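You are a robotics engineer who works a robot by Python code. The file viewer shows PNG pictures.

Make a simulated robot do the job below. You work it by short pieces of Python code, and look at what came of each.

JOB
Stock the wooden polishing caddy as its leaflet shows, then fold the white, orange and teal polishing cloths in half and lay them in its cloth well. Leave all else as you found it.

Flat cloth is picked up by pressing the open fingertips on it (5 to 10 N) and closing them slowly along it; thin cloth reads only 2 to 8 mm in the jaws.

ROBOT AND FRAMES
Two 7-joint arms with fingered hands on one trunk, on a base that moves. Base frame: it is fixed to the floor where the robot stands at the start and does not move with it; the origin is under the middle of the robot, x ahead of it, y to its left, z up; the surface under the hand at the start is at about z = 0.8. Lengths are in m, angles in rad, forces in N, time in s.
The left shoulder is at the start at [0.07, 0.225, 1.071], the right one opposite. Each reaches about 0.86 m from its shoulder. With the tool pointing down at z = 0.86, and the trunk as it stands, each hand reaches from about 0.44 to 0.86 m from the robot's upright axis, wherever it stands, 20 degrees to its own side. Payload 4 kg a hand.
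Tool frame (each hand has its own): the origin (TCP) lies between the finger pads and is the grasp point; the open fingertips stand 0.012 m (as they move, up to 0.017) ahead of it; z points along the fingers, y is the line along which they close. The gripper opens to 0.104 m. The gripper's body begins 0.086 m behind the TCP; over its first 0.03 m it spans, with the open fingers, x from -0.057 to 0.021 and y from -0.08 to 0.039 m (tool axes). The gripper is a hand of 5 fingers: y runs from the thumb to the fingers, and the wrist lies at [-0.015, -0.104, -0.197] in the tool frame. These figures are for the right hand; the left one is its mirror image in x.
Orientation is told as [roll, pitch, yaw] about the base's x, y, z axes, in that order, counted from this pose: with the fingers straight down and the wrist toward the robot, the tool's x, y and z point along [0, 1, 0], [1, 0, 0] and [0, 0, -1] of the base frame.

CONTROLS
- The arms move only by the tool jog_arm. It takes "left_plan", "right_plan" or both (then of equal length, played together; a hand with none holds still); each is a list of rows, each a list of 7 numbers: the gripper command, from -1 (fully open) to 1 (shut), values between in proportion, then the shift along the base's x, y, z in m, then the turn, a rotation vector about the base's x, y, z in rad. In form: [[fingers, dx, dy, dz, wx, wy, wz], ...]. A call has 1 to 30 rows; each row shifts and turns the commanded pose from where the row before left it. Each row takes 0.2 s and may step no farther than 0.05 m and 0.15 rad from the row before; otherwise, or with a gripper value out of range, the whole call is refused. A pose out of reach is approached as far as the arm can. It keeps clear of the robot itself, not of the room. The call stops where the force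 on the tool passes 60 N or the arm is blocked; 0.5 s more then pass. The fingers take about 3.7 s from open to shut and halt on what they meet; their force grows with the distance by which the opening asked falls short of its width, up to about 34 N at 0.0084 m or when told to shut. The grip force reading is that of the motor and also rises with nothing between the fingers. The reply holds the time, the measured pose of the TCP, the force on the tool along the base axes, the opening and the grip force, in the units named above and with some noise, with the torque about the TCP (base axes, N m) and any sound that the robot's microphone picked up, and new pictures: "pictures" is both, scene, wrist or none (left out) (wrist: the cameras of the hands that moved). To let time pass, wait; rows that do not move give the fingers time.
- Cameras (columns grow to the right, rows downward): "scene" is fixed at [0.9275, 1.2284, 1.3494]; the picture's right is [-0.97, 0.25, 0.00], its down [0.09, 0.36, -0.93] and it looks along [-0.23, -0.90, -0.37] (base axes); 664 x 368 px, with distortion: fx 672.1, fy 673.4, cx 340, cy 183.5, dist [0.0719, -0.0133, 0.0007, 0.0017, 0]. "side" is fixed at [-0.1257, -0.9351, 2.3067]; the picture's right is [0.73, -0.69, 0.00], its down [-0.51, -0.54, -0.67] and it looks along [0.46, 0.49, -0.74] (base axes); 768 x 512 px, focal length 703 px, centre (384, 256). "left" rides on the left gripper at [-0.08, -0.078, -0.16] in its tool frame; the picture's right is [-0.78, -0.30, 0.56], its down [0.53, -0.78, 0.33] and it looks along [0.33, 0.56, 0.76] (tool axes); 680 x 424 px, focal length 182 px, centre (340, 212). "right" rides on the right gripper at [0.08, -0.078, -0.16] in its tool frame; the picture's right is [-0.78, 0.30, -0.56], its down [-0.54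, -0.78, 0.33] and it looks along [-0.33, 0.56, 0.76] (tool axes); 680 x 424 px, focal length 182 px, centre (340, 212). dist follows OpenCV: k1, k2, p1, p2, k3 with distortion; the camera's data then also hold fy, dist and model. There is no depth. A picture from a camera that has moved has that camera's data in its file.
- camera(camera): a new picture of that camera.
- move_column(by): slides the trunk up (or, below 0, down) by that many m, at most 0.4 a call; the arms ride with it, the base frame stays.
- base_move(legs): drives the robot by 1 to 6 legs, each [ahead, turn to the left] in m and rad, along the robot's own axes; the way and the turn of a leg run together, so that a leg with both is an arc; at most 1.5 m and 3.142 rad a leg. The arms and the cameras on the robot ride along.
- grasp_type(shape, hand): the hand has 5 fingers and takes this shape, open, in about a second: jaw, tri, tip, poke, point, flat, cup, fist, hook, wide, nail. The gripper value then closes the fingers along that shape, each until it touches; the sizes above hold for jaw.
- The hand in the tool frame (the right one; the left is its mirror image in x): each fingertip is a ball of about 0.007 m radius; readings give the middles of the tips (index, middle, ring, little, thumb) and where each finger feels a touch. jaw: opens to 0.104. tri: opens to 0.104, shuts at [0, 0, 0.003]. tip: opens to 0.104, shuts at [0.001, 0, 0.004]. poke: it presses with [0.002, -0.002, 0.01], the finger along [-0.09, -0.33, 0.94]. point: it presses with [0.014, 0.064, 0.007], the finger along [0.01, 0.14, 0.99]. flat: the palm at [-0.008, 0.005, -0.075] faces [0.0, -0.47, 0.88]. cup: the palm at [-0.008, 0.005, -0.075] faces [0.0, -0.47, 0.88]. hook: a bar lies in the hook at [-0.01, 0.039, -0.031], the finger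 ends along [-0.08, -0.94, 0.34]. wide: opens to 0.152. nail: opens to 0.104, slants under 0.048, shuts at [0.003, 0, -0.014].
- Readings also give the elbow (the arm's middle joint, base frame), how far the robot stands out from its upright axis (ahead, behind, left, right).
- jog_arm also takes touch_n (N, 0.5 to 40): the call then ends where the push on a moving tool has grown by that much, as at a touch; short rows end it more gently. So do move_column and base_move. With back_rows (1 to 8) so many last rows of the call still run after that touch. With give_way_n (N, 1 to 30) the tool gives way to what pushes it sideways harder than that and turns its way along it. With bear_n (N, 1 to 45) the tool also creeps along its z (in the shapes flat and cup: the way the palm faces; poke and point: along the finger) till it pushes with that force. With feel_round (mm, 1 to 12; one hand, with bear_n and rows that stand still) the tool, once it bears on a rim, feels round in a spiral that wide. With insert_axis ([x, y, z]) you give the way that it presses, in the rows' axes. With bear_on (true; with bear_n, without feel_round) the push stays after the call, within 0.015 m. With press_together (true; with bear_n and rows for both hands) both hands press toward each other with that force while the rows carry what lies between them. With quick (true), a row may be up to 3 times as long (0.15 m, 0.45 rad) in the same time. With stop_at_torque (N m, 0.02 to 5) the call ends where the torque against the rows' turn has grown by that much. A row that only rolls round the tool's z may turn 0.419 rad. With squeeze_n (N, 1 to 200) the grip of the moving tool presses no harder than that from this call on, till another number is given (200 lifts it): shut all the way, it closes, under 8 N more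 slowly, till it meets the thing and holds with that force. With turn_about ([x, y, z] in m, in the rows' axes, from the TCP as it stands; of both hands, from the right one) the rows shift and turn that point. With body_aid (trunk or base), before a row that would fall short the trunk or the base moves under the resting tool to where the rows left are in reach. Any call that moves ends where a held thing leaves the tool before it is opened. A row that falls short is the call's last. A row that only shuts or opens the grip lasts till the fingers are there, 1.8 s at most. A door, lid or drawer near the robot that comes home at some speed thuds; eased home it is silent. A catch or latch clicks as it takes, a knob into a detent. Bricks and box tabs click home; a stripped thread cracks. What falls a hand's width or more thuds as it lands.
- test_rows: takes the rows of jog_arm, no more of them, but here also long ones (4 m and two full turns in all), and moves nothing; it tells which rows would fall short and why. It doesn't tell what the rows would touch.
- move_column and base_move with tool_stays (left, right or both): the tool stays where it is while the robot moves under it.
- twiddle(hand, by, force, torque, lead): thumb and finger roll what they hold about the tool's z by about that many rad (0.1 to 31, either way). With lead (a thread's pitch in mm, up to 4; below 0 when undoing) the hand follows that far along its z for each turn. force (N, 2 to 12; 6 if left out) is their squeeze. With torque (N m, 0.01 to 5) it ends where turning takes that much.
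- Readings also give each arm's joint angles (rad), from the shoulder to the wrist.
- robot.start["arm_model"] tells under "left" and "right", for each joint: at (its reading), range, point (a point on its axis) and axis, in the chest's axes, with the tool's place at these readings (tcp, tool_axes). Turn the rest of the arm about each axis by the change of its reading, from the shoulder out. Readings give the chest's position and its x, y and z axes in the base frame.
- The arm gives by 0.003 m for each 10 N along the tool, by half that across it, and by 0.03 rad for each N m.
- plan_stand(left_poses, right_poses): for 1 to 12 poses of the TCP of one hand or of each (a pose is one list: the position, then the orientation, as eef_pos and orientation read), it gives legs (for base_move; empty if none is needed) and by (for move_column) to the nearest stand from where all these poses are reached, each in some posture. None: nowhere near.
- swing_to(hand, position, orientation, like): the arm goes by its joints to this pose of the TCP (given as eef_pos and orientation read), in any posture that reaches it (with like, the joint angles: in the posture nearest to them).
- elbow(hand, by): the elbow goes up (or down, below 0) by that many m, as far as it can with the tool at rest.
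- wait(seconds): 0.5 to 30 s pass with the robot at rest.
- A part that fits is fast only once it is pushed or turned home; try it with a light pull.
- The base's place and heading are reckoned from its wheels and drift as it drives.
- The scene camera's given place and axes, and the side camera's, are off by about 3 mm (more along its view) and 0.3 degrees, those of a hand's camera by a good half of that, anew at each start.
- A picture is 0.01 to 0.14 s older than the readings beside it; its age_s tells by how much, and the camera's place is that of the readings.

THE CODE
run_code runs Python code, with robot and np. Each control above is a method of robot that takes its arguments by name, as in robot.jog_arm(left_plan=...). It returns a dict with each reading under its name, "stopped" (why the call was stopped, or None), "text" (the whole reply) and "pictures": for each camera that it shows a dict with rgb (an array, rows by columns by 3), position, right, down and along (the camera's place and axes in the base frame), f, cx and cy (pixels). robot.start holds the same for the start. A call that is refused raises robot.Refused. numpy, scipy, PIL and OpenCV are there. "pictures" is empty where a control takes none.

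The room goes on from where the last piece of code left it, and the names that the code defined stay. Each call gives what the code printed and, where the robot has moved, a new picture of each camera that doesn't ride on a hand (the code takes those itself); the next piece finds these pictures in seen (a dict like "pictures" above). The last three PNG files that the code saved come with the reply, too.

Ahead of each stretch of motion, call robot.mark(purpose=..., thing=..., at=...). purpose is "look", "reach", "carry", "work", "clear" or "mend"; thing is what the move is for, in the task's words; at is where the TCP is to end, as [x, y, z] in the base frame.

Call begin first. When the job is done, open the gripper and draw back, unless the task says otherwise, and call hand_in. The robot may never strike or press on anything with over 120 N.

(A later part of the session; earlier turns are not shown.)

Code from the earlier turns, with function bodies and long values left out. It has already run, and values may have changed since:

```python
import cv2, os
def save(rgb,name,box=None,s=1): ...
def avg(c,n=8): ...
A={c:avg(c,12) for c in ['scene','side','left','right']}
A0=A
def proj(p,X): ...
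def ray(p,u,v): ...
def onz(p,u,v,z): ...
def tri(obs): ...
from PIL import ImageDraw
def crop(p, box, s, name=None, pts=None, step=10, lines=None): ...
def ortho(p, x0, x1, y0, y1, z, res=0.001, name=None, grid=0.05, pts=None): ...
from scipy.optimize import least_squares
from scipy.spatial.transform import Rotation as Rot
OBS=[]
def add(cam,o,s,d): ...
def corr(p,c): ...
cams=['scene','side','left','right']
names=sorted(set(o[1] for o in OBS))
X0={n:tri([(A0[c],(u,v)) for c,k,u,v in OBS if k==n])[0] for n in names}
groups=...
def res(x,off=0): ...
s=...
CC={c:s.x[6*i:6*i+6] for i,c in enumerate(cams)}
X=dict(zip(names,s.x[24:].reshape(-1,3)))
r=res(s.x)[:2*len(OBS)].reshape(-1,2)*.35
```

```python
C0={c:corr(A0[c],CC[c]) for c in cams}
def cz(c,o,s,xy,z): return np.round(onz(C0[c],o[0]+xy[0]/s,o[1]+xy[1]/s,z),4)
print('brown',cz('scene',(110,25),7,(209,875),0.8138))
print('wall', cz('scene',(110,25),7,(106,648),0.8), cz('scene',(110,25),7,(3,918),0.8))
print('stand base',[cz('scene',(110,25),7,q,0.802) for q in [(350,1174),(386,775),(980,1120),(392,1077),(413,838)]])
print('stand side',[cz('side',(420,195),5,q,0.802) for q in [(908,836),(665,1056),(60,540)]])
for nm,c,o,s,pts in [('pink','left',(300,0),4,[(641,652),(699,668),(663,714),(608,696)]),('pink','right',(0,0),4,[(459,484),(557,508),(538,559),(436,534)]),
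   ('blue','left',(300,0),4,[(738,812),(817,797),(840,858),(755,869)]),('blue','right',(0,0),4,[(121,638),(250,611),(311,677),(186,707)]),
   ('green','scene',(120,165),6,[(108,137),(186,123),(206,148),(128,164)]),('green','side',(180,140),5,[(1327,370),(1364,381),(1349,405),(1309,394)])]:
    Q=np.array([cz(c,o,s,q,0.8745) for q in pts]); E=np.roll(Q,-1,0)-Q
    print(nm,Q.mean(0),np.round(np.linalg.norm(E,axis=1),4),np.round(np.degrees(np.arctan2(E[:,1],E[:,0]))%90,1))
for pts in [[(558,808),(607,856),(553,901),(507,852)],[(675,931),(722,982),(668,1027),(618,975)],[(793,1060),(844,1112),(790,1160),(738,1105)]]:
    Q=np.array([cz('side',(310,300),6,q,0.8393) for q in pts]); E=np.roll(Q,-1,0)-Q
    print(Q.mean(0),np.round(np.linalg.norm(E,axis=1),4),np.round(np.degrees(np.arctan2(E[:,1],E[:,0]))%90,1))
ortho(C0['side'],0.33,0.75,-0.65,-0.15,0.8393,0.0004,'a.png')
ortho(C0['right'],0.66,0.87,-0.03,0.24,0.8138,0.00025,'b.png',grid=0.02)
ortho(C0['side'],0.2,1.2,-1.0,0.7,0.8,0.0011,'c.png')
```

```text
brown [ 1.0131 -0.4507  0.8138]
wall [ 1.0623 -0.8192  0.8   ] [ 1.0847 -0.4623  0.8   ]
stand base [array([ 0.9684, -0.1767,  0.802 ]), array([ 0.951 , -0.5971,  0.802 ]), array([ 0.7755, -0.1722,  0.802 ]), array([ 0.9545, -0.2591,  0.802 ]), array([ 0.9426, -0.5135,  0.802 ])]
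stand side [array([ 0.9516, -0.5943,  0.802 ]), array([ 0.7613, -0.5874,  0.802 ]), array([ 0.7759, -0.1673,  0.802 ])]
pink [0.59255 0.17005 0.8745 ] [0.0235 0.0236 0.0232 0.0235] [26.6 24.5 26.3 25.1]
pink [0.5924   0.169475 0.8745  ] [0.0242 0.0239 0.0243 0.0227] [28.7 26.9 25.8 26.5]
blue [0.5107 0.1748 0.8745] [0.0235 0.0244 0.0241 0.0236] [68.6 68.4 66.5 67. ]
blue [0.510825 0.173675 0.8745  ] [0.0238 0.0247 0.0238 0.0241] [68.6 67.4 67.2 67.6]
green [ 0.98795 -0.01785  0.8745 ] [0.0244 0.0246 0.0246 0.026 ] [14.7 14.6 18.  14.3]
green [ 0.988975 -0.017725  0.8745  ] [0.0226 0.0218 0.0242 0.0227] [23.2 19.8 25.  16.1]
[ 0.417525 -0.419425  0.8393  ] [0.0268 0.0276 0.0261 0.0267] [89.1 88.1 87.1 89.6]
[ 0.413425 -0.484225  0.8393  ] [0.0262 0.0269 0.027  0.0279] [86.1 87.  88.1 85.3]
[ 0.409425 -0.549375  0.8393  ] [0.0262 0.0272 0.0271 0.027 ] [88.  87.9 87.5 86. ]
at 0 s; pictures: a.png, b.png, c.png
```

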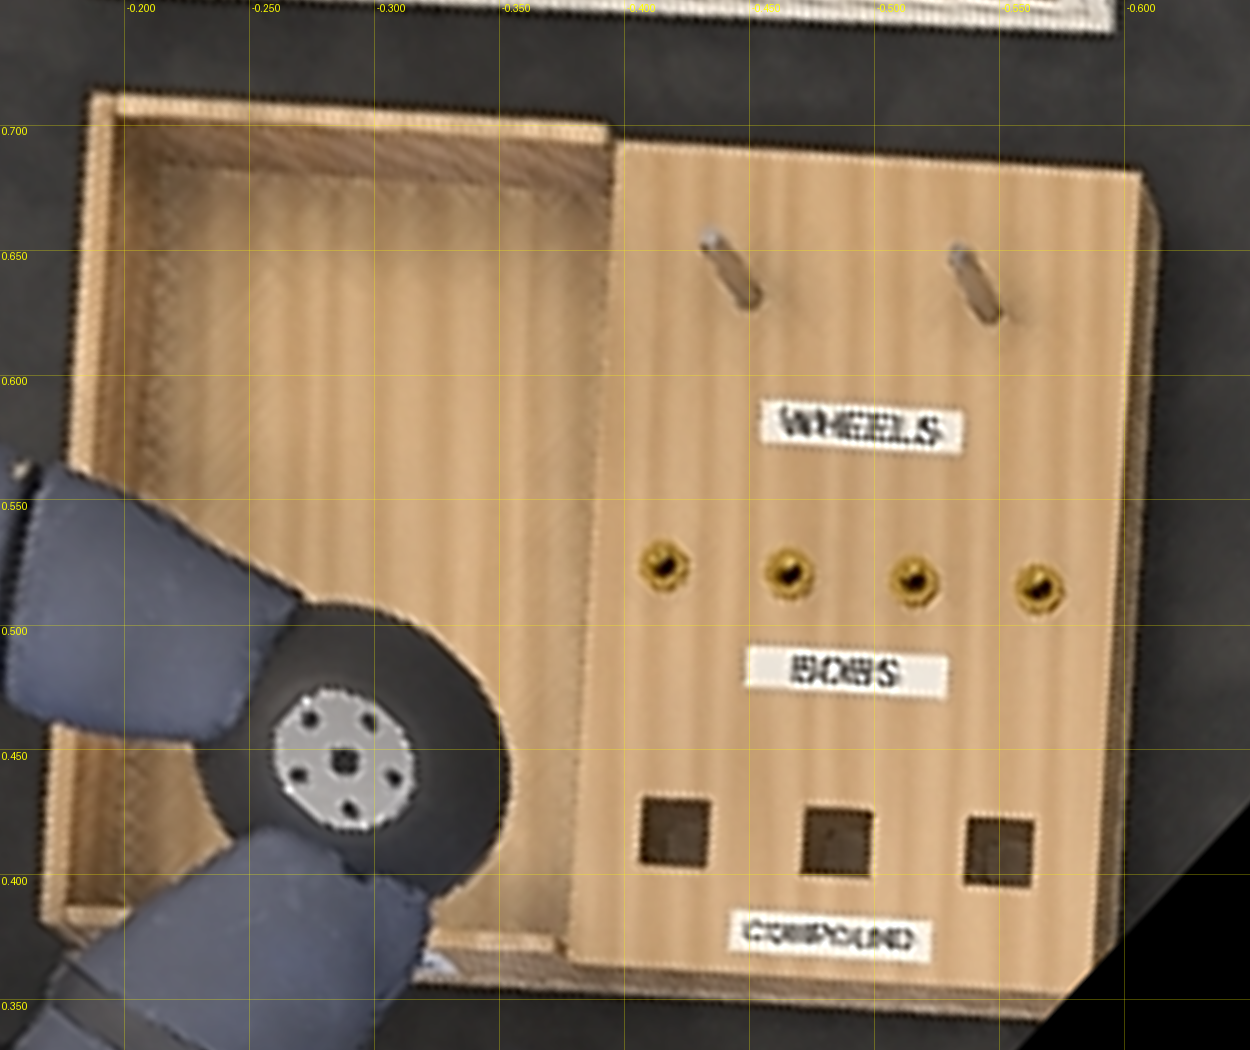

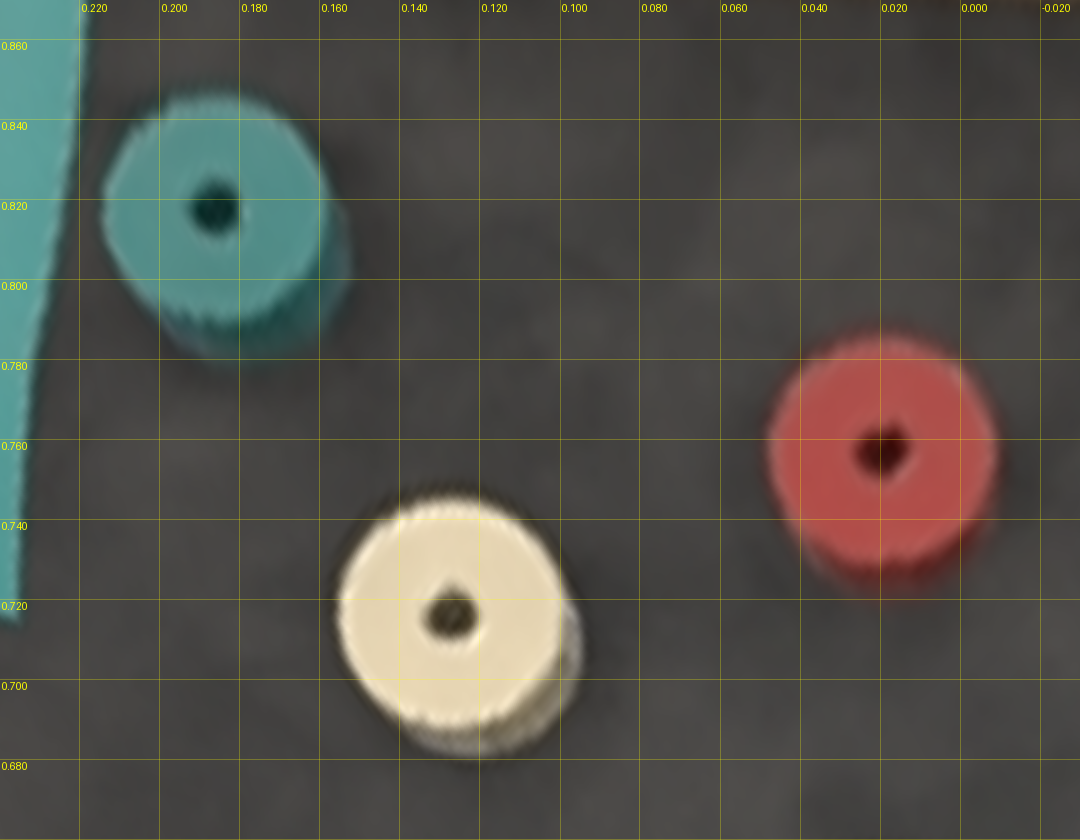

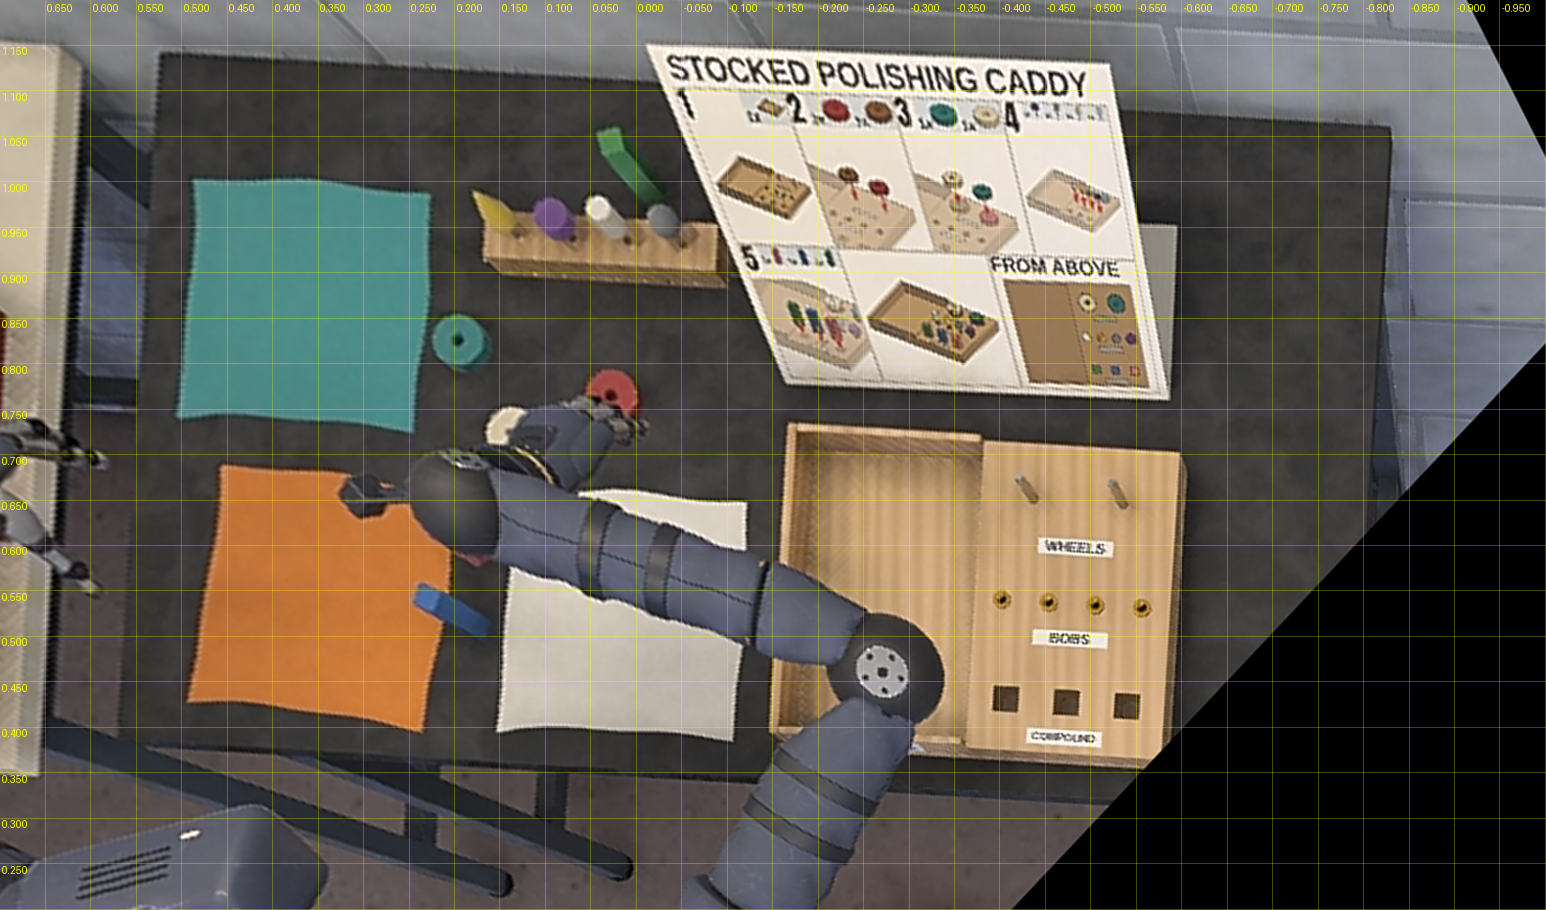

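```python
ortho(C0['scene'],-1.2,1.4,-4.0,0.0,0.0,0.003,'a.png',grid=0.25)
crop(C0['side'],(0,220,420,512),3.5,'b.png',step=20)
crop(C0['scene'],(400,0,664,368),3.5,'c.png',step=20)
```

```text
at 0 s; pictures: a.png, b.png, c.png
```

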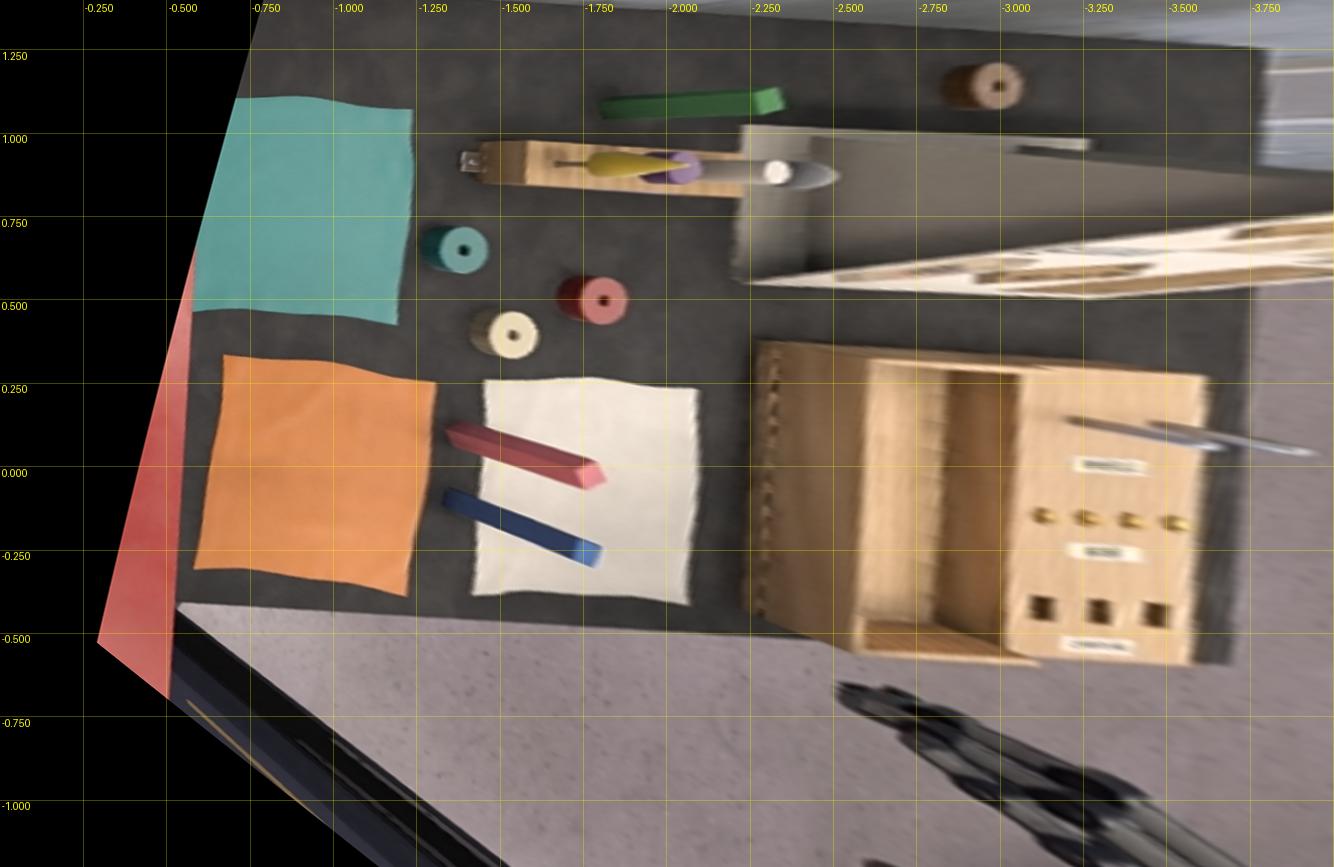

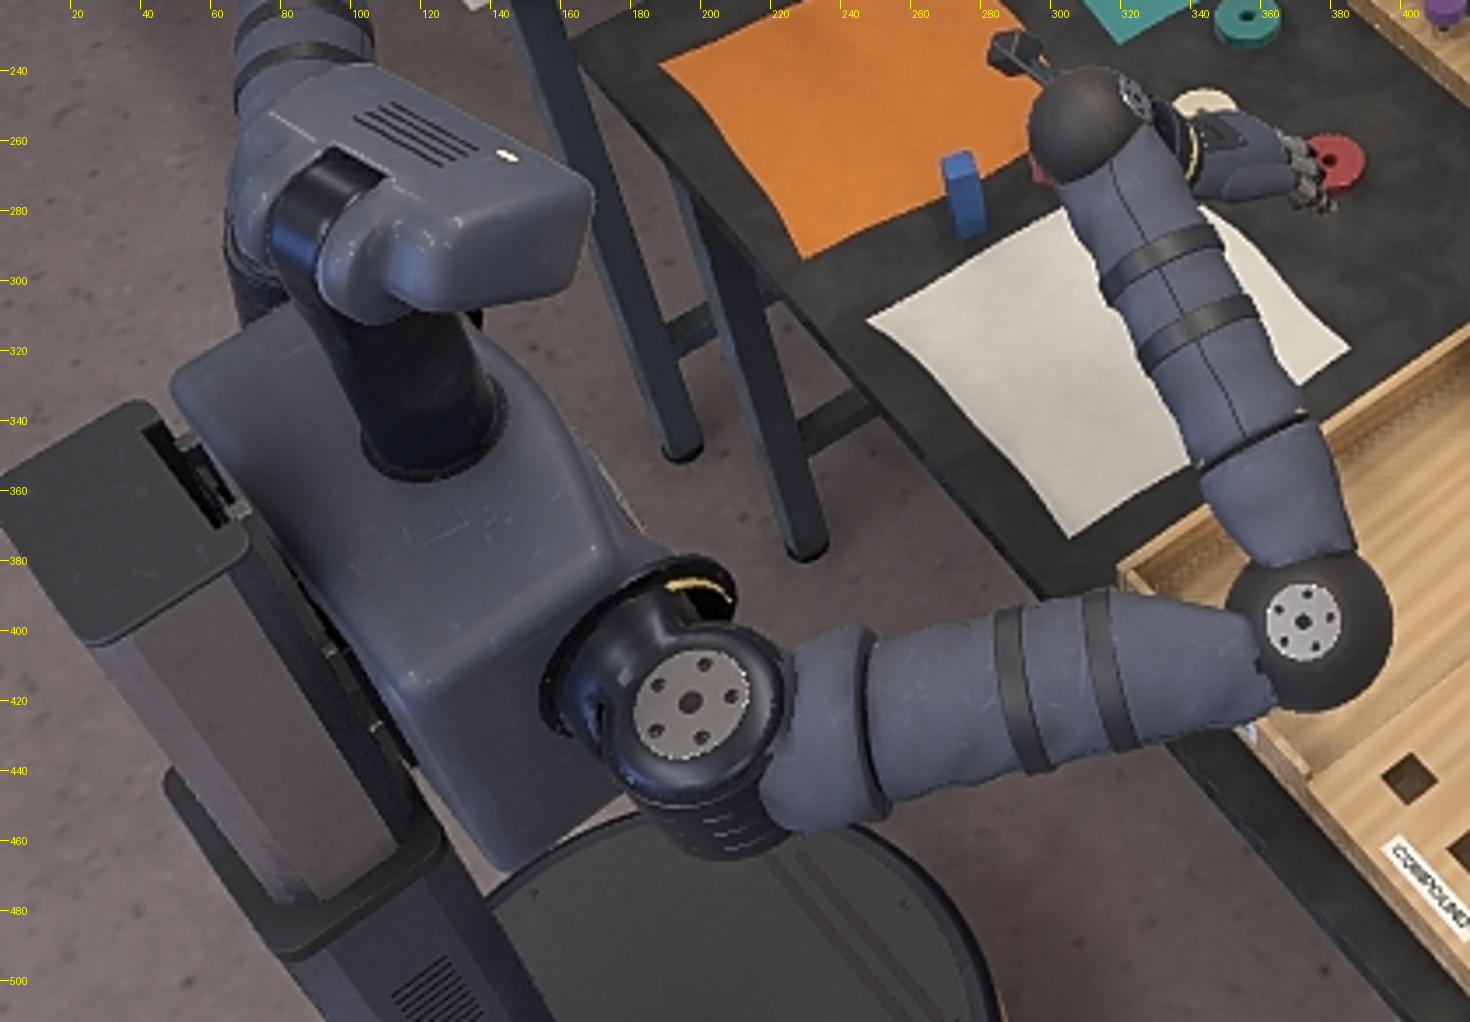

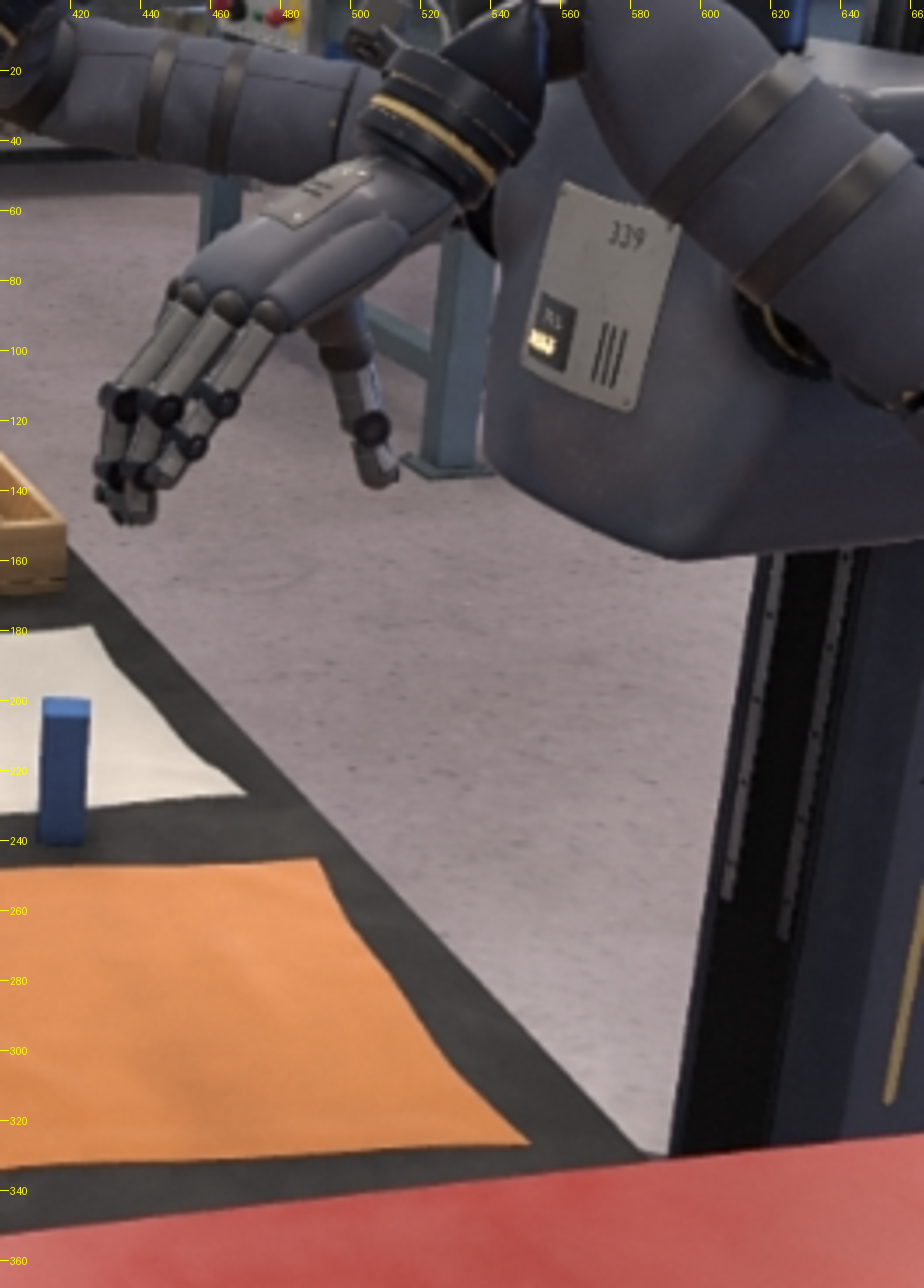

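```python
print('leg foot',cz('side',(0,220),3.5,(806,548),0.0), 'other',cz('side',(0,220),3.5,(682,450),0.0))
print('table NL',cz('side',(0,220),3.5,(572,42),0.8))
for z in (0.2,0.25,0.3,0.35):
    Q=np.array([cz('side',(0,220),3.5,q,z) for q in [(484,895),(620,812),(880,840),(970,925),(1000,1015)]])
    print(z,np.round(np.linalg.norm(Q[:,:2],axis=1),3))
    Q=np.array([cz('right',(0,0),2,q,z) for q in [(0,755),(190,680),(396,748),(400,800),(394,846)]])
    print('  ',np.round(np.linalg.norm(Q[:,:2],axis=1),3))
th=np.radians(-3.45); ex=np.array([np.cos(th),np.sin(th),0]); ey=np.array([-np.sin(th),np.cos(th),0]); ez=np.array([0,0,1.])
def wallimg(p,d,v0=-0.9,v1=0.5,z0=0.8,z1=1.4,res=0.002):
    vs=np.arange(v1,v0,-res); zs=np.arange(z1,z0,-res)
    ZZ,VV=np.meshgrid(zs,vs,indexing='ij')
    Q=d*ex+VV.reshape(-1,1)*ey+ZZ.reshape(-1,1)*ez
    uv=(proj(p,Q)-.5); uv[((Q-p['position'])@p['along'])<0.01]=-100
    uv=uv.reshape(ZZ.shape+(2,)).astype(np.float32)
    return cv2.remap(p['rgb'],uv[...,0],uv[...,1],cv2.INTER_CUBIC)
print('table far edge u',np.array([1.0847,-0.4623,0])@ex,np.array([1.0623,-0.8192,0])@ex)
def hp(im):
    g=im.mean(2).astype(np.float32); return cv2.GaussianBlur(g,(0,0),1.5)-cv2.GaussianBlur(g,(0,0),8)
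for d in np.arange(1.10,1.17,0.005):
    a=hp(wallimg(C0['side'],d,0.05,0.5,0.88,1.15)); b=hp(wallimg(C0['left'],d,0.05,0.5,0.88,1.15))
    a2=hp(wallimg(C0['side'],d,-0.1,0.2,0.9,1.15)); b2=hp(wallimg(C0['right'],d,-0.1,0.2,0.9,1.15))
    print(round(d,3),round(np.corrcoef(a.ravel(),b.ravel())[0,1],3),round(np.corrcoef(a2.ravel(),b2.ravel())[0,1],3))
save(np.vstack([wallimg(C0[c],1.125) for c in ['side','left','right']]),'a.png',None,1.3)
```

```text
leg foot [0.4402 0.5231 0.    ] other [0.4131 0.7253 0.    ]
table NL [0.389  0.5673 0.8   ]
0.2 [0.296 0.298 0.277 0.272 0.264]
   [0.28  0.267 0.269 0.269 0.274]
0.25 [0.267 0.269 0.26  0.266 0.265]
   [0.274 0.272 0.274 0.269 0.269]
0.3 [0.239 0.24  0.246 0.261 0.268]
   [0.269 0.277 0.279 0.271 0.267]
0.35 [0.21  0.212 0.234 0.259 0.272]
   [0.266 0.282 0.285 0.274 0.266]
table far edge u 1.1105542396318013 1.1096721777254914
1.1 -0.078 -0.06
1.105 -0.117 -0.042
1.11 -0.097 -0.008
1.115 0.015 0.044
1.12 0.16 0.177
1.125 0.247 0.23
1.13 0.178 0.179
1.135 0.012 0.052
1.14 -0.116 -0.011
1.145 -0.115 -0.043
1.15 -0.024 -0.046
1.155 -0.003 -0.037
1.16 -0.005 -0.025
1.165 -0.011 -0.013
at 0 s; pictures: a.png
```

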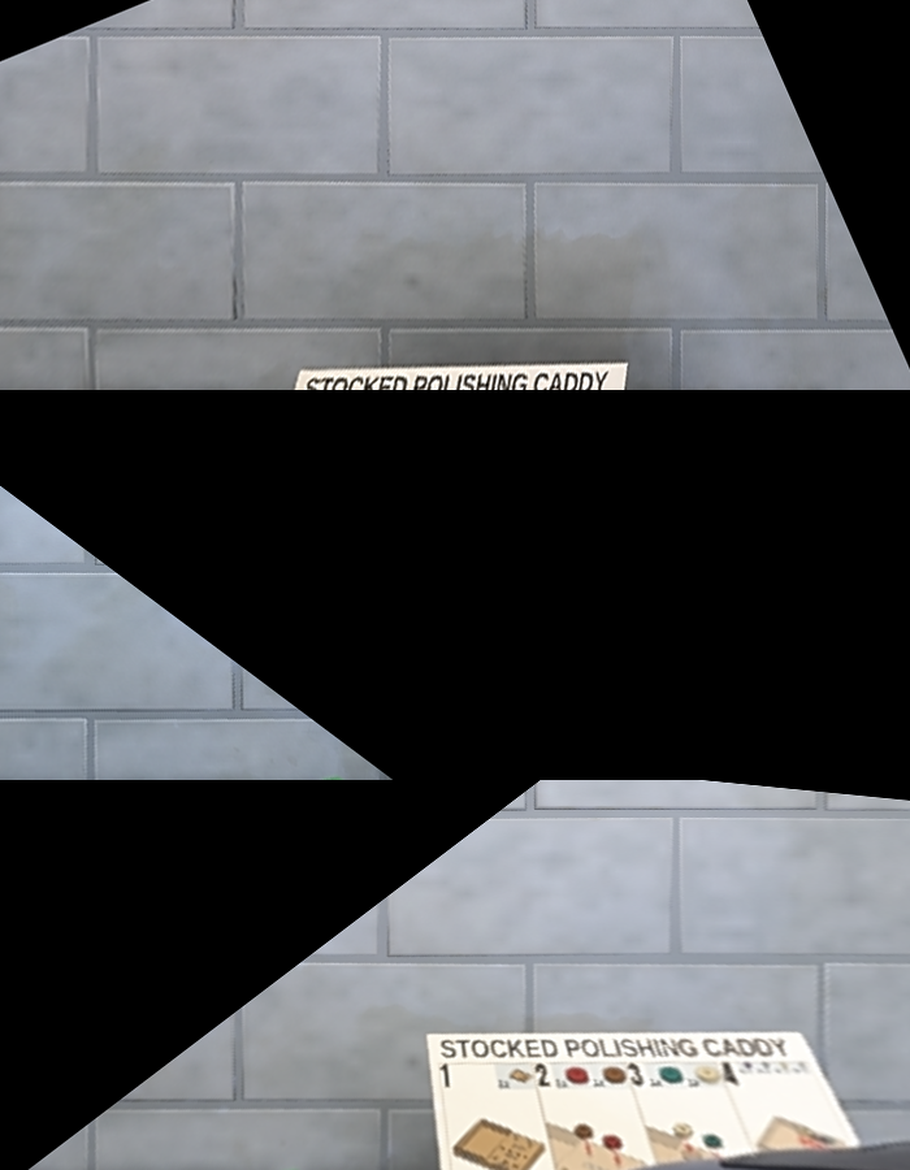

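```python
AM=robot.start['arm_model']
R0=np.array([[0,1,0],[1,0,0],[0,0,-1.]]).T
def Rz(a): return Rot.from_euler('z',a).as_matrix()
def ori2R(o): return Rot.from_euler('xyz',o).as_matrix()@R0
def R2ori(R): return Rot.from_matrix(R@R0.T).as_euler('xyz')
def toolR(yaw,roll=0,pitch=0):
    # degrees; yaw about z, roll about closing line (x at yaw 0), pitch about y at yaw 0
    return Rz(np.radians(yaw))@Rot.from_euler('y',pitch,degrees=True).as_matrix()@Rot.from_euler('x',roll,degrees=True).as_matrix()@R0
def rod(a,t):
    K=np.array([[0,-a[2],a[1]],[a[2],0,-a[0]],[-a[1],a[0],0]]); return np.eye(3)+np.sin(t)*K+(1-np.cos(t))*K@K
MD={h:dict(at=np.array(m['at']),rng=np.array(m['range']),pt=np.array(m['point']),ax=np.array(m['axis'])/np.linalg.norm(m['axis'],axis=1)[:,None],tcp=np.array(m['tcp']),R=np.array(m['tool_axes']).T) for h,m in AM.items()}
def fk(h,q):
    m=MD[h]; R=np.eye(3); t=np.zeros(3); P=[];Ax=[]
    for i in range(7):
        p=R@m['pt'][i]+t; a=R@m['ax'][i]; P.append(p); Ax.append(a)
        Q=rod(a,q[i]-m['at'][i]); R=Q@R; t=Q@(t-p)+p
    return R@m['tcp']+t,R@m['R'],np.array(P),np.array(Ax)
def handsph(h,o=0.104):
    a=o/2+0.007
    S=[(0.006,a,0.003,0.008),(-0.011,a,0.004,0.008),(-0.028,a,0,0.008),(-0.043,a,-0.019,0.008),(0,-a,0.002,0.009),
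       (0.008,a*.5+.032,-0.035,0.011),(-0.012,a*.5+.032,-0.035,0.011),(-0.03,a*.5+.03,-0.036,0.011),(-0.046,a*.5+.02,-0.045,0.01),
       (0.008,0.03,-0.075,0.014),(-0.018,0.03,-0.078,0.014),(-0.044,0.02,-0.076,0.014),
       (0,-a*.5-.028,-0.025,0.012),(0,-0.048,-0.06,0.017),(0,-0.045,-0.09,0.022),(-0.002,-0.01,-0.1,0.024),(-0.034,-0.01,-0.1,0.024),
       (-0.015,-0.055,-0.131,0.04),(-0.015,-0.104,-0.197,0.042),(0.08,-0.081,-0.165,0.024),(0.04,-0.07,-0.15,0.012)]
    S=np.array(S)
    if h=='left': S[:,0]*=-1
    return S
def armsph(h,q,chest,hd,o=0.104):
    p,R,P,Ax=fk(h,q); H=handsph(h,o); S=[np.c_[p+H[:,:3]@R.T,H[:,3]]]
    for t in np.linspace(0,1,8)[:-1]: S.append([np.r_[P[3]+(P[5]-P[3])*t,0.048 if t==0 else 0.042]])
    for t in np.linspace(0,1,6)[:-1]: S.append([np.r_[P[1]+(P[3]-P[1])*t,0.06 if t==0 else 0.05]])
    S=np.vstack(S); S[:,:3]=S[:,:3]@Rz(hd).T+chest; return S
def drawS(p,S,box,s,name):
    im=crop(p,box,s); d=ImageDraw.Draw(im)
    for x in S:
        u,v=(proj(p,x[:3])[0]-box[:2])*s; r=x[3]*p['f']/((x[:3]-p['position'])@p['along'])*s
        d.ellipse([u-r,v-r,u+r,v+r],outline=(0,255,0))
    im.save(name)
st=robot.start; ch=np.array(st['chest position'])
S=np.vstack([armsph(h,st[h+'_joint angles'],ch,0) for h in('left','right')])
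drawS(C0['side'],S,(60,110,420,480),3.5,'a.png')
drawS(C0['scene'],S,(310,0,664,170),4,'b.png')
```

```text
at 0 s; pictures: a.png, b.png
```

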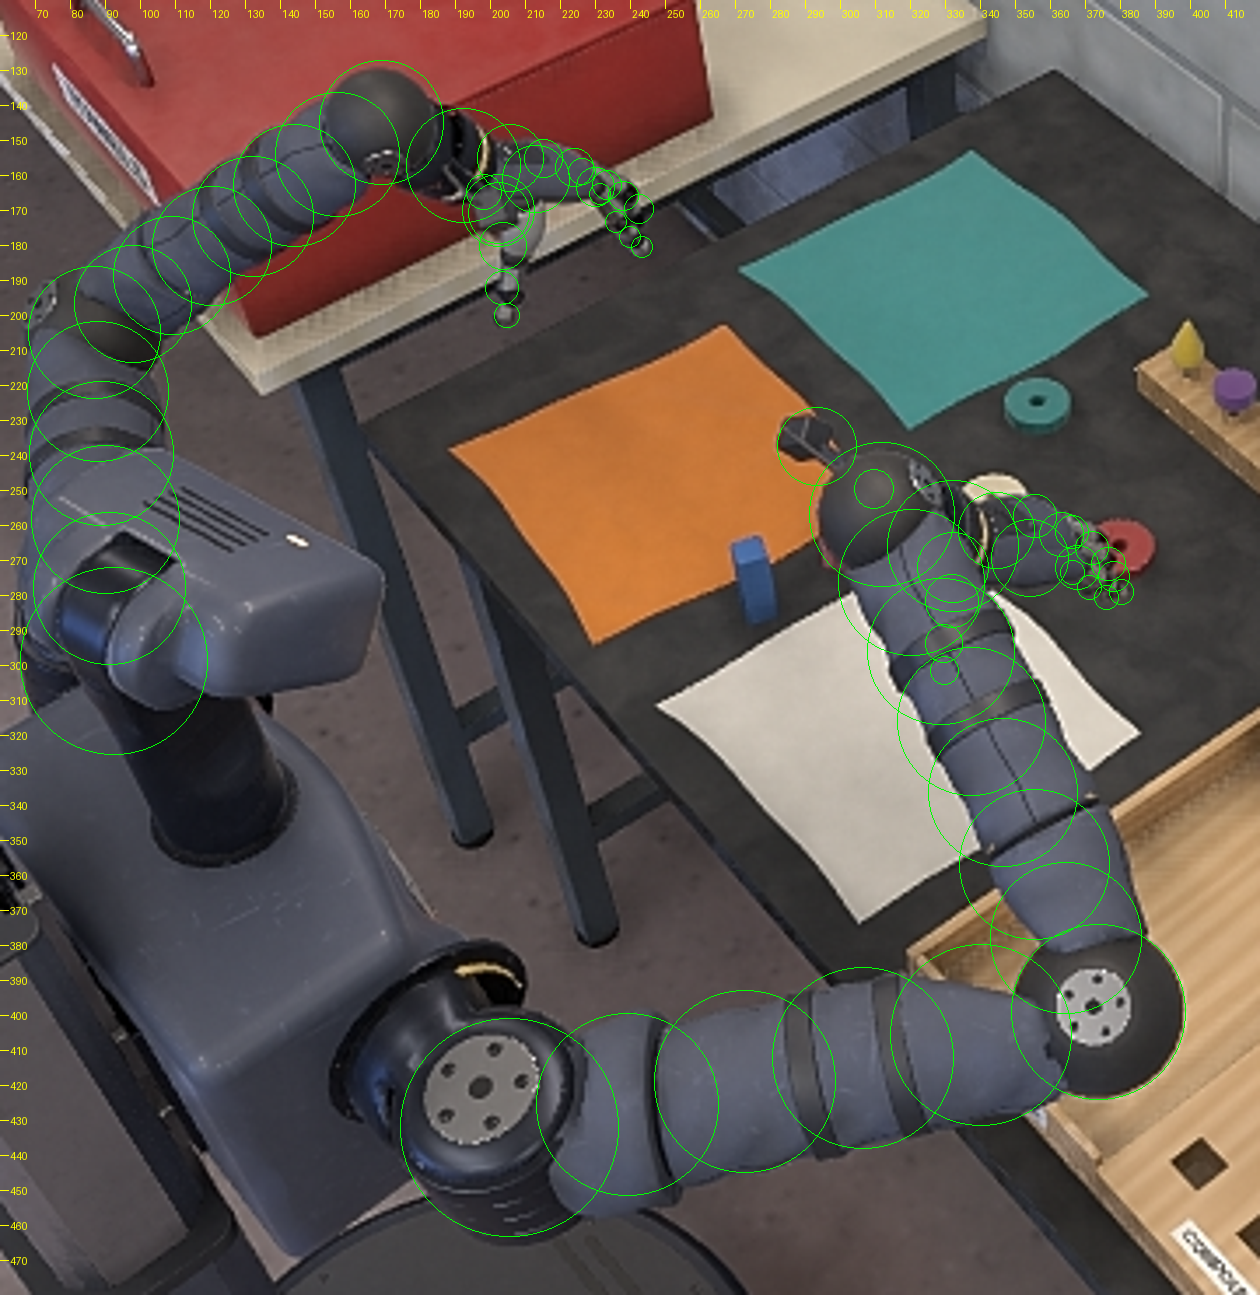

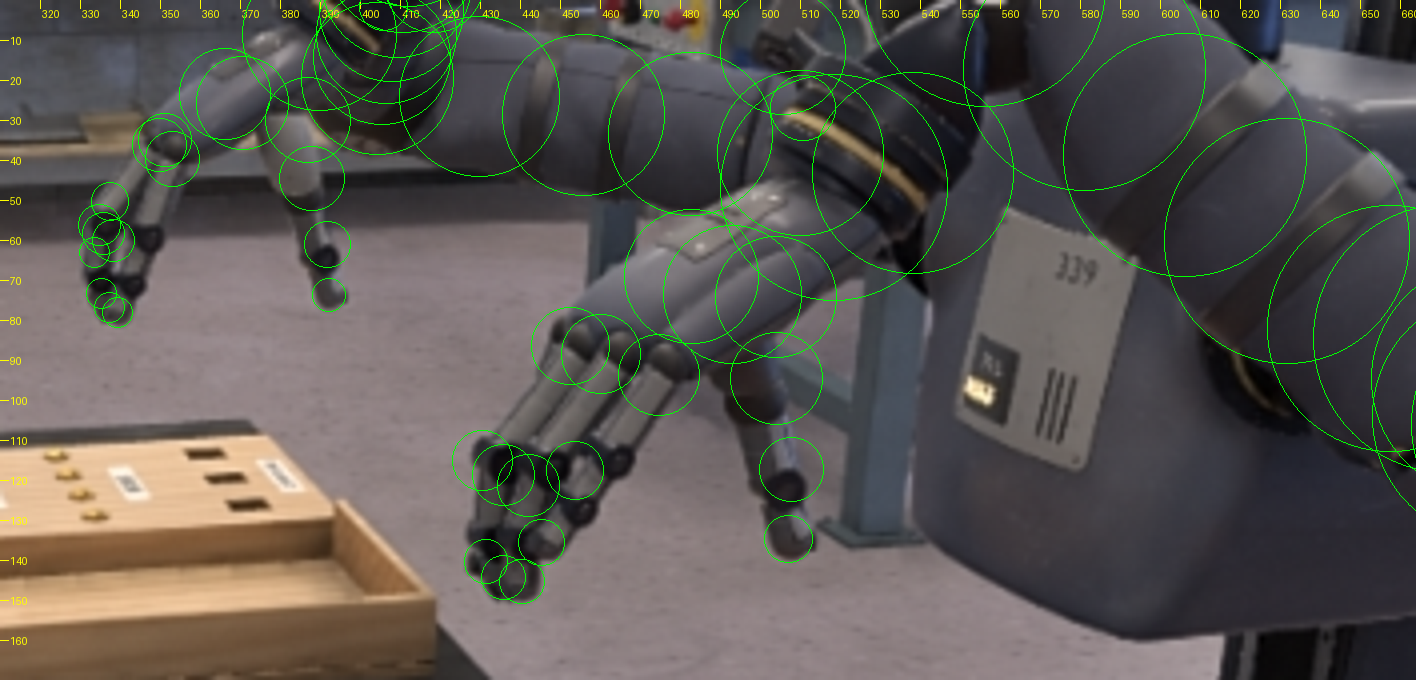

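```python
from scipy.spatial import cKDTree
def ony(p,u,v,y):
    d=ray(p,u,v); return p['position']+d*(y-p['position'][1])/d[1]
g1=ony(C0['scene'],110+520/7,25+480/7,-0.262); g2=ony(C0['scene'],110+492/7,25+455/7,-0.5135)
print('gusset tops',g1,g2)
def quad(a,b,c,d,st=0.005):
    a,b,c,d=map(np.array,(a,b,c,d))
    n=int(max(np.linalg.norm(b-a),np.linalg.norm(c-d))/st)+2; m=int(max(np.linalg.norm(d-a),np.linalg.norm(c-b))/st)+2
    s,t=np.meshgrid(np.linspace(0,1,n),np.linspace(0,1,m)); s=s.reshape(-1,1);t=t.reshape(-1,1)
    return a*(1-s)*(1-t)+b*s*(1-t)+c*s*t+d*(1-s)*t
def boxpts(c,hx,hy,z0,z1,ang=th,st=0.005):
    R=Rz(ang); K=[np.r_[c[:2],0]+R@np.array([sx*hx,sy*hy,0]) for sx,sy in[(1,1),(1,-1),(-1,-1),(-1,1)]]
    L=[quad(*[k+ez*z1 for k in K],st)]
    for i in range(4): L.append(quad(K[i]+ez*z0,K[(i+1)%4]+ez*z0,K[(i+1)%4]+ez*z1,K[i]+ez*z1,st))
    return np.vstack(L)
ENV={}
ENV['leaf']=np.vstack([quad([0.7759,-0.1673,0.8],[0.7613,-0.5874,0.8],[0.9116,-0.5945,1.066],[0.930,-0.1723,1.066]),
   quad([0.9555,-0.259,0.8],[0.944,-0.517,0.8],[g2[0]+.002,-0.517,g2[2]],g1+[.002,0,0]),quad([0.944,-0.517,0.8],[g2[0]+.002,-0.517,g2[2]],[0.77,-0.51,0.8],[0.77,-0.51,0.8]),quad([0.9555,-0.259,0.8],g1,[0.78,-0.25,0.8],[0.78,-0.25,0.8])])
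cNLw=X['cNL'].copy(); cNLw[2]=0
def cad(a,b,z=0): return cNLw+a*ex+b*ey+z*ez   # caddy frame from its near left corner
ENV['deck']=boxpts(cad(0.165,-0.308),0.165,0.106,0.8,0.8393)
ENV['wellwall']=np.vstack([boxpts(cad(0.165,-0.004),0.165,0.004,0.8,0.851),boxpts(cad(0.004,-0.101),0.004,0.101,0.8,0.851),boxpts(cad(0.326,-0.101),0.004,0.101,0.8,0.851)])
ENV['pegs']=np.vstack([boxpts(X[k],0.004,0.004,0.839,0.887) for k in('p1t','p2t')])
ENV['rack']=boxpts(np.array([0.9148,0.021]),0.025,0.125,0.8,0.826)
for k,r,zt in[('yel',.012,.893),('purple',.016,.865),('white',.011,.881),('grey',.012,.881)]: ENV[k]=boxpts(X[k],r,r,0.845,zt)
YAWB=dict(pink=26,blue=67.6,green=18)
for k in YAWB: ENV[k]=boxpts(X[k],.012,.012,0.8,0.8745,np.radians(YAWB[k]))
def mktree(ex_=()): return cKDTree(np.vstack([v for k,v in ENV.items() if k not in ex_]))
TREE=mktree()
def clear(S,tree=None,table=True):
    d=(tree or TREE).query(S[:,:3])[0]-S[:,3]
    d=np.minimum(d,1.125-S[:,:3]@ex-S[:,3])
    if table:
        t=S[:,2]-0.8-S[:,3]; t[:5]=1; t[S[:,:3]@ex<0.30]=1; d=np.minimum(d,t)
    return d
BROWN=np.array([1.0131,-0.4507,0.8138])
for roll in (0,-6,-12,-20,-30):
    out=[]
    for yaw in range(80,145,5):
        R=toolR(yaw,roll); H=handsph('right',0.078); p=np.r_[BROWN[:2],0.812]
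        S=np.c_[p+H[:,:3]@R.T,H[:,3]]; d=clear(S); out.append((round(d[5:].min(),3),yaw,np.round(S[18,:3],3)))
    print(roll,sorted(out,key=lambda a:-a[0])[:3])
```

```text
gusset tops [ 0.89737344 -0.262       0.99477092] [ 0.90125365 -0.5135      0.94467187]
0 [(np.float64(0.022), 90, array([ 1.028, -0.555,  1.009])), (np.float64(0.016), 85, array([ 1.019, -0.556,  1.009])), (np.float64(0.014), 95, array([ 1.037, -0.553,  1.009]))]
-6 [(np.float64(0.024), 100, array([ 1.026, -0.554,  1.009])), (np.float64(0.017), 105, array([ 1.035, -0.553,  1.009])), (np.float64(0.014), 95, array([ 1.017, -0.555,  1.009]))]
-12 [(np.float64(0.024), 105, array([ 1.015, -0.558,  1.008])), (np.float64(0.024), 110, array([ 1.024, -0.557,  1.008])), (np.float64(0.018), 115, array([ 1.033, -0.556,  1.008]))]
-20 [(np.float64(0.023), 110, array([ 0.999, -0.567,  1.002])), (np.float64(0.023), 115, array([ 1.009, -0.567,  1.002])), (np.float64(0.022), 105, array([ 0.989, -0.565,  1.002]))]
-30 [(np.float64(0.02), 105, array([ 0.957, -0.573,  0.99 ])), (np.float64(0.019), 110, array([ 0.968, -0.578,  0.99 ])), (np.float64(0.018), 115, array([ 0.98 , -0.581,  0.99 ]))]
at 0 s; pictures: none, as the robot has not moved
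```

```python
ENV['leaf']=np.vstack([quad([0.7759,-0.1673,0.8],[0.7613,-0.5874,0.8],[0.9116,-0.5945,1.066],[0.930,-0.1723,1.066]),
   quad([0.9555,-0.259,0.8],[0.944,-0.517,0.8],[0.884,-0.517,1.015],[0.895,-0.259,1.015]),quad([0.944,-0.517,0.8],[0.884,-0.517,1.015],[0.77,-0.51,0.8],[0.77,-0.51,0.8]),quad([0.9555,-0.259,0.8],[0.895,-0.259,1.015],[0.78,-0.25,0.8],[0.78,-0.25,0.8])])
TREE=mktree()
def ik(h,p,R,chest,hd,q0,elbow=None,it=60,w=0.3):
    m=MD[h]; pl=Rz(-hd)@(np.array(p)-chest); Rl=Rz(-hd)@R; q=np.array(q0,float)
    el=None if elbow is None else Rz(-hd)@(np.array(elbow)-chest)
    for k in range(it):
        t,Q,P,Ax=fk(h,q)
        e=np.r_[pl-t,0.3*Rot.from_matrix(Rl@Q.T).as_rotvec()]
        J=np.vstack([np.cross(Ax,t-P).T,0.3*Ax.T])
        Jp=J.T@np.linalg.inv(J@J.T+1e-4*np.eye(6)); dq=Jp@e
        if el is not None:
            Je=np.zeros((3,7)); Je[:,:3]=np.cross(Ax[:3],P[3]-P[:3]).T
            n=np.linalg.svd(J)[2][-1]; g=Je@n
            dn=n*np.clip(g@(el-P[3])/(g@g+1e-3),-0.2,0.2)*(k<it-10); dq+=dn
        else: dn=0
        s=np.abs(dq).max()
        q=np.clip(q+dq*min(1,0.4/max(s,1e-9)),m['rng'][:,0]+0.02,m['rng'][:,1]-0.02)
        if s<2e-4: break
    t,Q,P,Ax=fk(h,q); err=np.linalg.norm(np.r_[pl-t,0.3*Rot.from_matrix(Rl@Q.T).as_rotvec()])
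    return q,err
def jmargin(h,q): r=MD[h]['rng']; return np.minimum(q-r[:,0],r[:,1]-q)
LEG=np.array([0.364,-0.738]); LEGL=np.array([0.44,0.523])
def baseclear(x,y,hd):
    b=np.array([x,y,0]); u,v=b@ex,b@ey
    du=max(0.385-u,0,u-1.08); d1=np.hypot(du,max(abs(v+0.715)-0.023,0))-0.27
    d2=np.hypot(du,max(abs(v-0.549)-0.023,0))-0.27
    K=np.array([[a,c,0] for a in(-0.27,-0.10) for c in(-0.09,0,0.09)])@Rz(hd).T+b
    d3=np.hypot(np.maximum(0.354-K@ex,0),np.maximum(-0.765-K@ey,0)).min()
    return min(d1,d2),d3
out=[]
import itertools,time
t0=time.time()
for yaw,roll in[(100,-6),(110,-12),(118,-20)]:
  R=toolR(yaw,roll); p=np.r_[BROWN[:2],0.812]; Wr=p+R@np.array([-0.015,-0.104,-0.197])
  H=handsph('right',0.078); dh=clear(np.c_[p+H[:,:3]@R.T,H[:,3]])[5:].min()
  res_=[]
  for x,y,hdd,zc in itertools.product(np.arange(0.15,0.8,0.05),np.arange(-1.3,-0.2,0.05),range(0,111,10),(1.12,1.2,1.3)):
    hd=np.radians(hdd); b=baseclear(x,y,hd)
    if b[0]<0.04 or b[1]<0.04: continue
    sh=np.array([x,y,zc])+Rz(hd)@np.array([0.07,-0.225,0]); D=np.linalg.norm(Wr-sh)
    if D>0.615 or D<0.35: continue
    n=(Wr-sh)/D; a=(0.33**2-0.31**2+D*D)/(2*D); r=np.sqrt(0.33**2-a*a)
    e1=np.cross(n,ez); e1/=np.linalg.norm(e1); e2=np.cross(e1,n)
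    ds=[]
    for sw in (-40,-20,0,20,40,60):
        E=sh+a*n+r*(np.cos(np.radians(sw))*e1+np.sin(np.radians(sw))*e2)
        S=np.array([np.r_[E+(Wr-E)*t,0.045] for t in np.linspace(0,0.9,8)]+[np.r_[sh+(E-sh)*t,0.05] for t in (0.3,0.6)])
        ds.append(clear(S).min())
    res_.append((round(np.sort(ds)[-3],3),round(x,2),round(y,2),hdd,zc,round(D,3),np.round(ds,3)))
  res_.sort(key=lambda a:-a[0])
  print(yaw,roll,round(dh,3))
  for r in [r for r in res_ if r[2]>-0.7][:5]+[r for r in res_ if r[2]<-0.7][:3]: print('  ',*r)
print(time.time()-t0)
```

```text
100 -6 0.021
   -0.01 0.3 -0.4 40 1.12 0.539 [-0.017 -0.01  -0.007 -0.012 -0.017 -0.009]
   -0.011 0.35 -0.4 10 1.12 0.581 [-0.015 -0.008 -0.006 -0.011 -0.02  -0.019]
   -0.014 0.3 -0.4 30 1.12 0.563 [-0.019 -0.012 -0.009 -0.014 -0.021 -0.016]
   -0.016 0.3 -0.4 40 1.2 0.561 [-0.033 -0.021 -0.016 -0.018 -0.01  -0.002]
   -0.017 0.3 -0.4 40 1.3 0.603 [-0.029 -0.029 -0.027 -0.017 -0.009 -0.001]
   0.036 0.4 -1.1 100 1.12 0.614 [0.037 0.036 0.035 0.035 0.036 0.027]
   0.035 0.4 -1.1 110 1.12 0.606 [0.038 0.036 0.035 0.035 0.033 0.023]
   0.033 0.45 -1.15 110 1.12 0.607 [0.035 0.033 0.032 0.032 0.033 0.034]
110 -12 0.024
   -0.01 0.35 -0.4 10 1.12 0.579 [-0.013 -0.005 -0.003 -0.01  -0.018 -0.02 ]
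   -0.011 0.3 -0.4 40 1.12 0.538 [-0.015 -0.007 -0.004 -0.011 -0.016 -0.011]
   -0.012 0.3 -0.4 30 1.12 0.562 [-0.017 -0.009 -0.006 -0.012 -0.019 -0.017]
   -0.013 0.3 -0.4 40 1.2 0.561 [-0.031 -0.018 -0.013 -0.016 -0.012 -0.004]
   -0.017 0.3 -0.4 30 1.2 0.583 [-0.031 -0.02  -0.016 -0.019 -0.017 -0.012]
   0.037 0.4 -1.1 100 1.12 0.611 [0.038 0.037 0.036 0.036 0.037 0.029]
   0.036 0.4 -1.1 110 1.12 0.602 [0.039 0.037 0.036 0.036 0.035 0.024]
   0.034 0.45 -1.15 110 1.12 0.604 [0.036 0.034 0.033 0.033 0.034 0.035]
118 -20 0.021
   -0.004 0.35 -0.4 10 1.12 0.571 [-0.004  0.002  0.    -0.006 -0.017 -0.025]
   -0.009 0.3 -0.4 40 1.12 0.531 [-0.01   0.001 -0.002 -0.009 -0.019 -0.018]
   -0.01 0.3 -0.4 30 1.12 0.554 [-0.01  -0.    -0.003 -0.01  -0.02  -0.024]
   -0.012 0.3 -0.4 40 1.2 0.555 [-0.022 -0.011 -0.012 -0.016 -0.018 -0.011]
   -0.014 0.35 -0.4 10 1.2 0.592 [-0.014 -0.011 -0.011 -0.015 -0.022 -0.023]
   0.043 0.4 -1.1 100 1.12 0.599 [0.045 0.043 0.042 0.042 0.043 0.032]
   0.043 0.4 -1.1 110 1.12 0.59 [0.047 0.044 0.043 0.043 0.04  0.027]
   0.043 0.4 -1.1 110 1.2 0.611 [0.044 0.045 0.043 0.039 0.031 0.022]
1.724318265914917
at 0 s; pictures: none, as the robot has not moved
```

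```python
RED=X['red'].copy(); 
PEG1=np.r_[(X['p1b'][:2]+X['p1t'][:2])/2,0.8393]; PEG2=np.r_[(X['p2b'][:2]+X['p2t'][:2])/2,0.8393]
p0=np.array(st['right_eef_pos'])
def longrows(p,R,wps,g=0):
    rows=[]
    for q,Q in wps:
        rows.append([g]+list(np.array(q)-p)+list(Rot.from_matrix(Q@R.T).as_rotvec())); p=np.array(q);R=Q
    return rows
for y1,y2 in[(20,-20),(10,-10),(30,0)]:
    r=robot.test_rows(right_plan=longrows(p0,toolR(0),[(RED+[0,0,.06],toolR(y1)),(RED+[0,0,-.002],toolR(y1)),(RED+[-0.05,-0.05,.11],toolR(y1)),(PEG2+[0,0,.085],toolR(y2)),(PEG2+[0,0,.012],toolR(y2))]))
    print(r)
ortho(C0['right'],-1.0,1.2,-2.2,0.3,0.0,0.002,'a.png',grid=0.25)
print(cz('scene',(0,0),1,(528,135),0),cz('scene',(0,0),1,(241,60),0))
for y in (-0.12,0,0.12): print(ony(C0['scene'],538,120,y),ony(C0['scene'],595,160,y))
```

```text
{'stopped': None, 'text': 'every row is in reach\nright fingertips at the last pose, as now bent (base frame): [[0.681, -0.56, 0.848], [0.676, -0.577, 0.847], [0.67, -0.593, 0.851], [0.663, -0.606, 0.87], [0.569, -0.526, 0.849]]', 'every row is in reach': '', 'right fingertips at the last pose, as now bent (base frame)': [[0.681, -0.56, 0.848], [0.676, -0.577, 0.847], [0.67, -0.593, 0.851], [0.663, -0.606, 0.87], [0.569, -0.526, 0.849]], 'pictures': {}}
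{'stopped': None, 'text': 'every row is in reach\nright fingertips at the last pose, as now bent (base frame): [[0.683, -0.55, 0.848], [0.681, -0.567, 0.847], [0.678, -0.584, 0.851], [0.673, -0.598, 0.87], [0.566, -0.536, 0.849]]', 'every row is in reach': '', 'right fingertips at the last pose, as now bent (base frame)': [[0.683, -0.55, 0.848], [0.681, -0.567, 0.847], [0.678, -0.584, 0.851], [0.673, -0.598, 0.87], [0.566, -0.536, 0.849]], 'pictures': {}}
{'stopped': None, 'text': 'every row is in reach\nright fingertips at the last pose, as now bent (base frame): [[0.683, -0.54, 0.848], [0.684, -0.557, 0.847], [0.684, -0.574, 0.851], [0.682, -0.589, 0.87], [0.566, -0.546, 0.849]]', 'every row is in reach': '', 'right fingertips at the last pose, as now bent (base frame)': [[0.683, -0.54, 0.848], [0.684, -0.557, 0.847], [0.684, -0.574, 0.851], [0.682, -0.589, 0.87], [0.566, -0.546, 0.849]], 'pictures': {}}
[-1.3664 -2.6544  0.    ] [ 0.1848 -5.7657 -0.    ]
[ 0.11147841 -0.12        0.91550952] [-0.05200954 -0.12        0.80315824]
[0.18436789 0.         0.95418269] [0.0354748  0.         0.85186121]
[0.25725737 0.12       0.99285585] [0.12295914 0.12       0.90056417]
at 0 s; pictures: scene, side, a.png
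```

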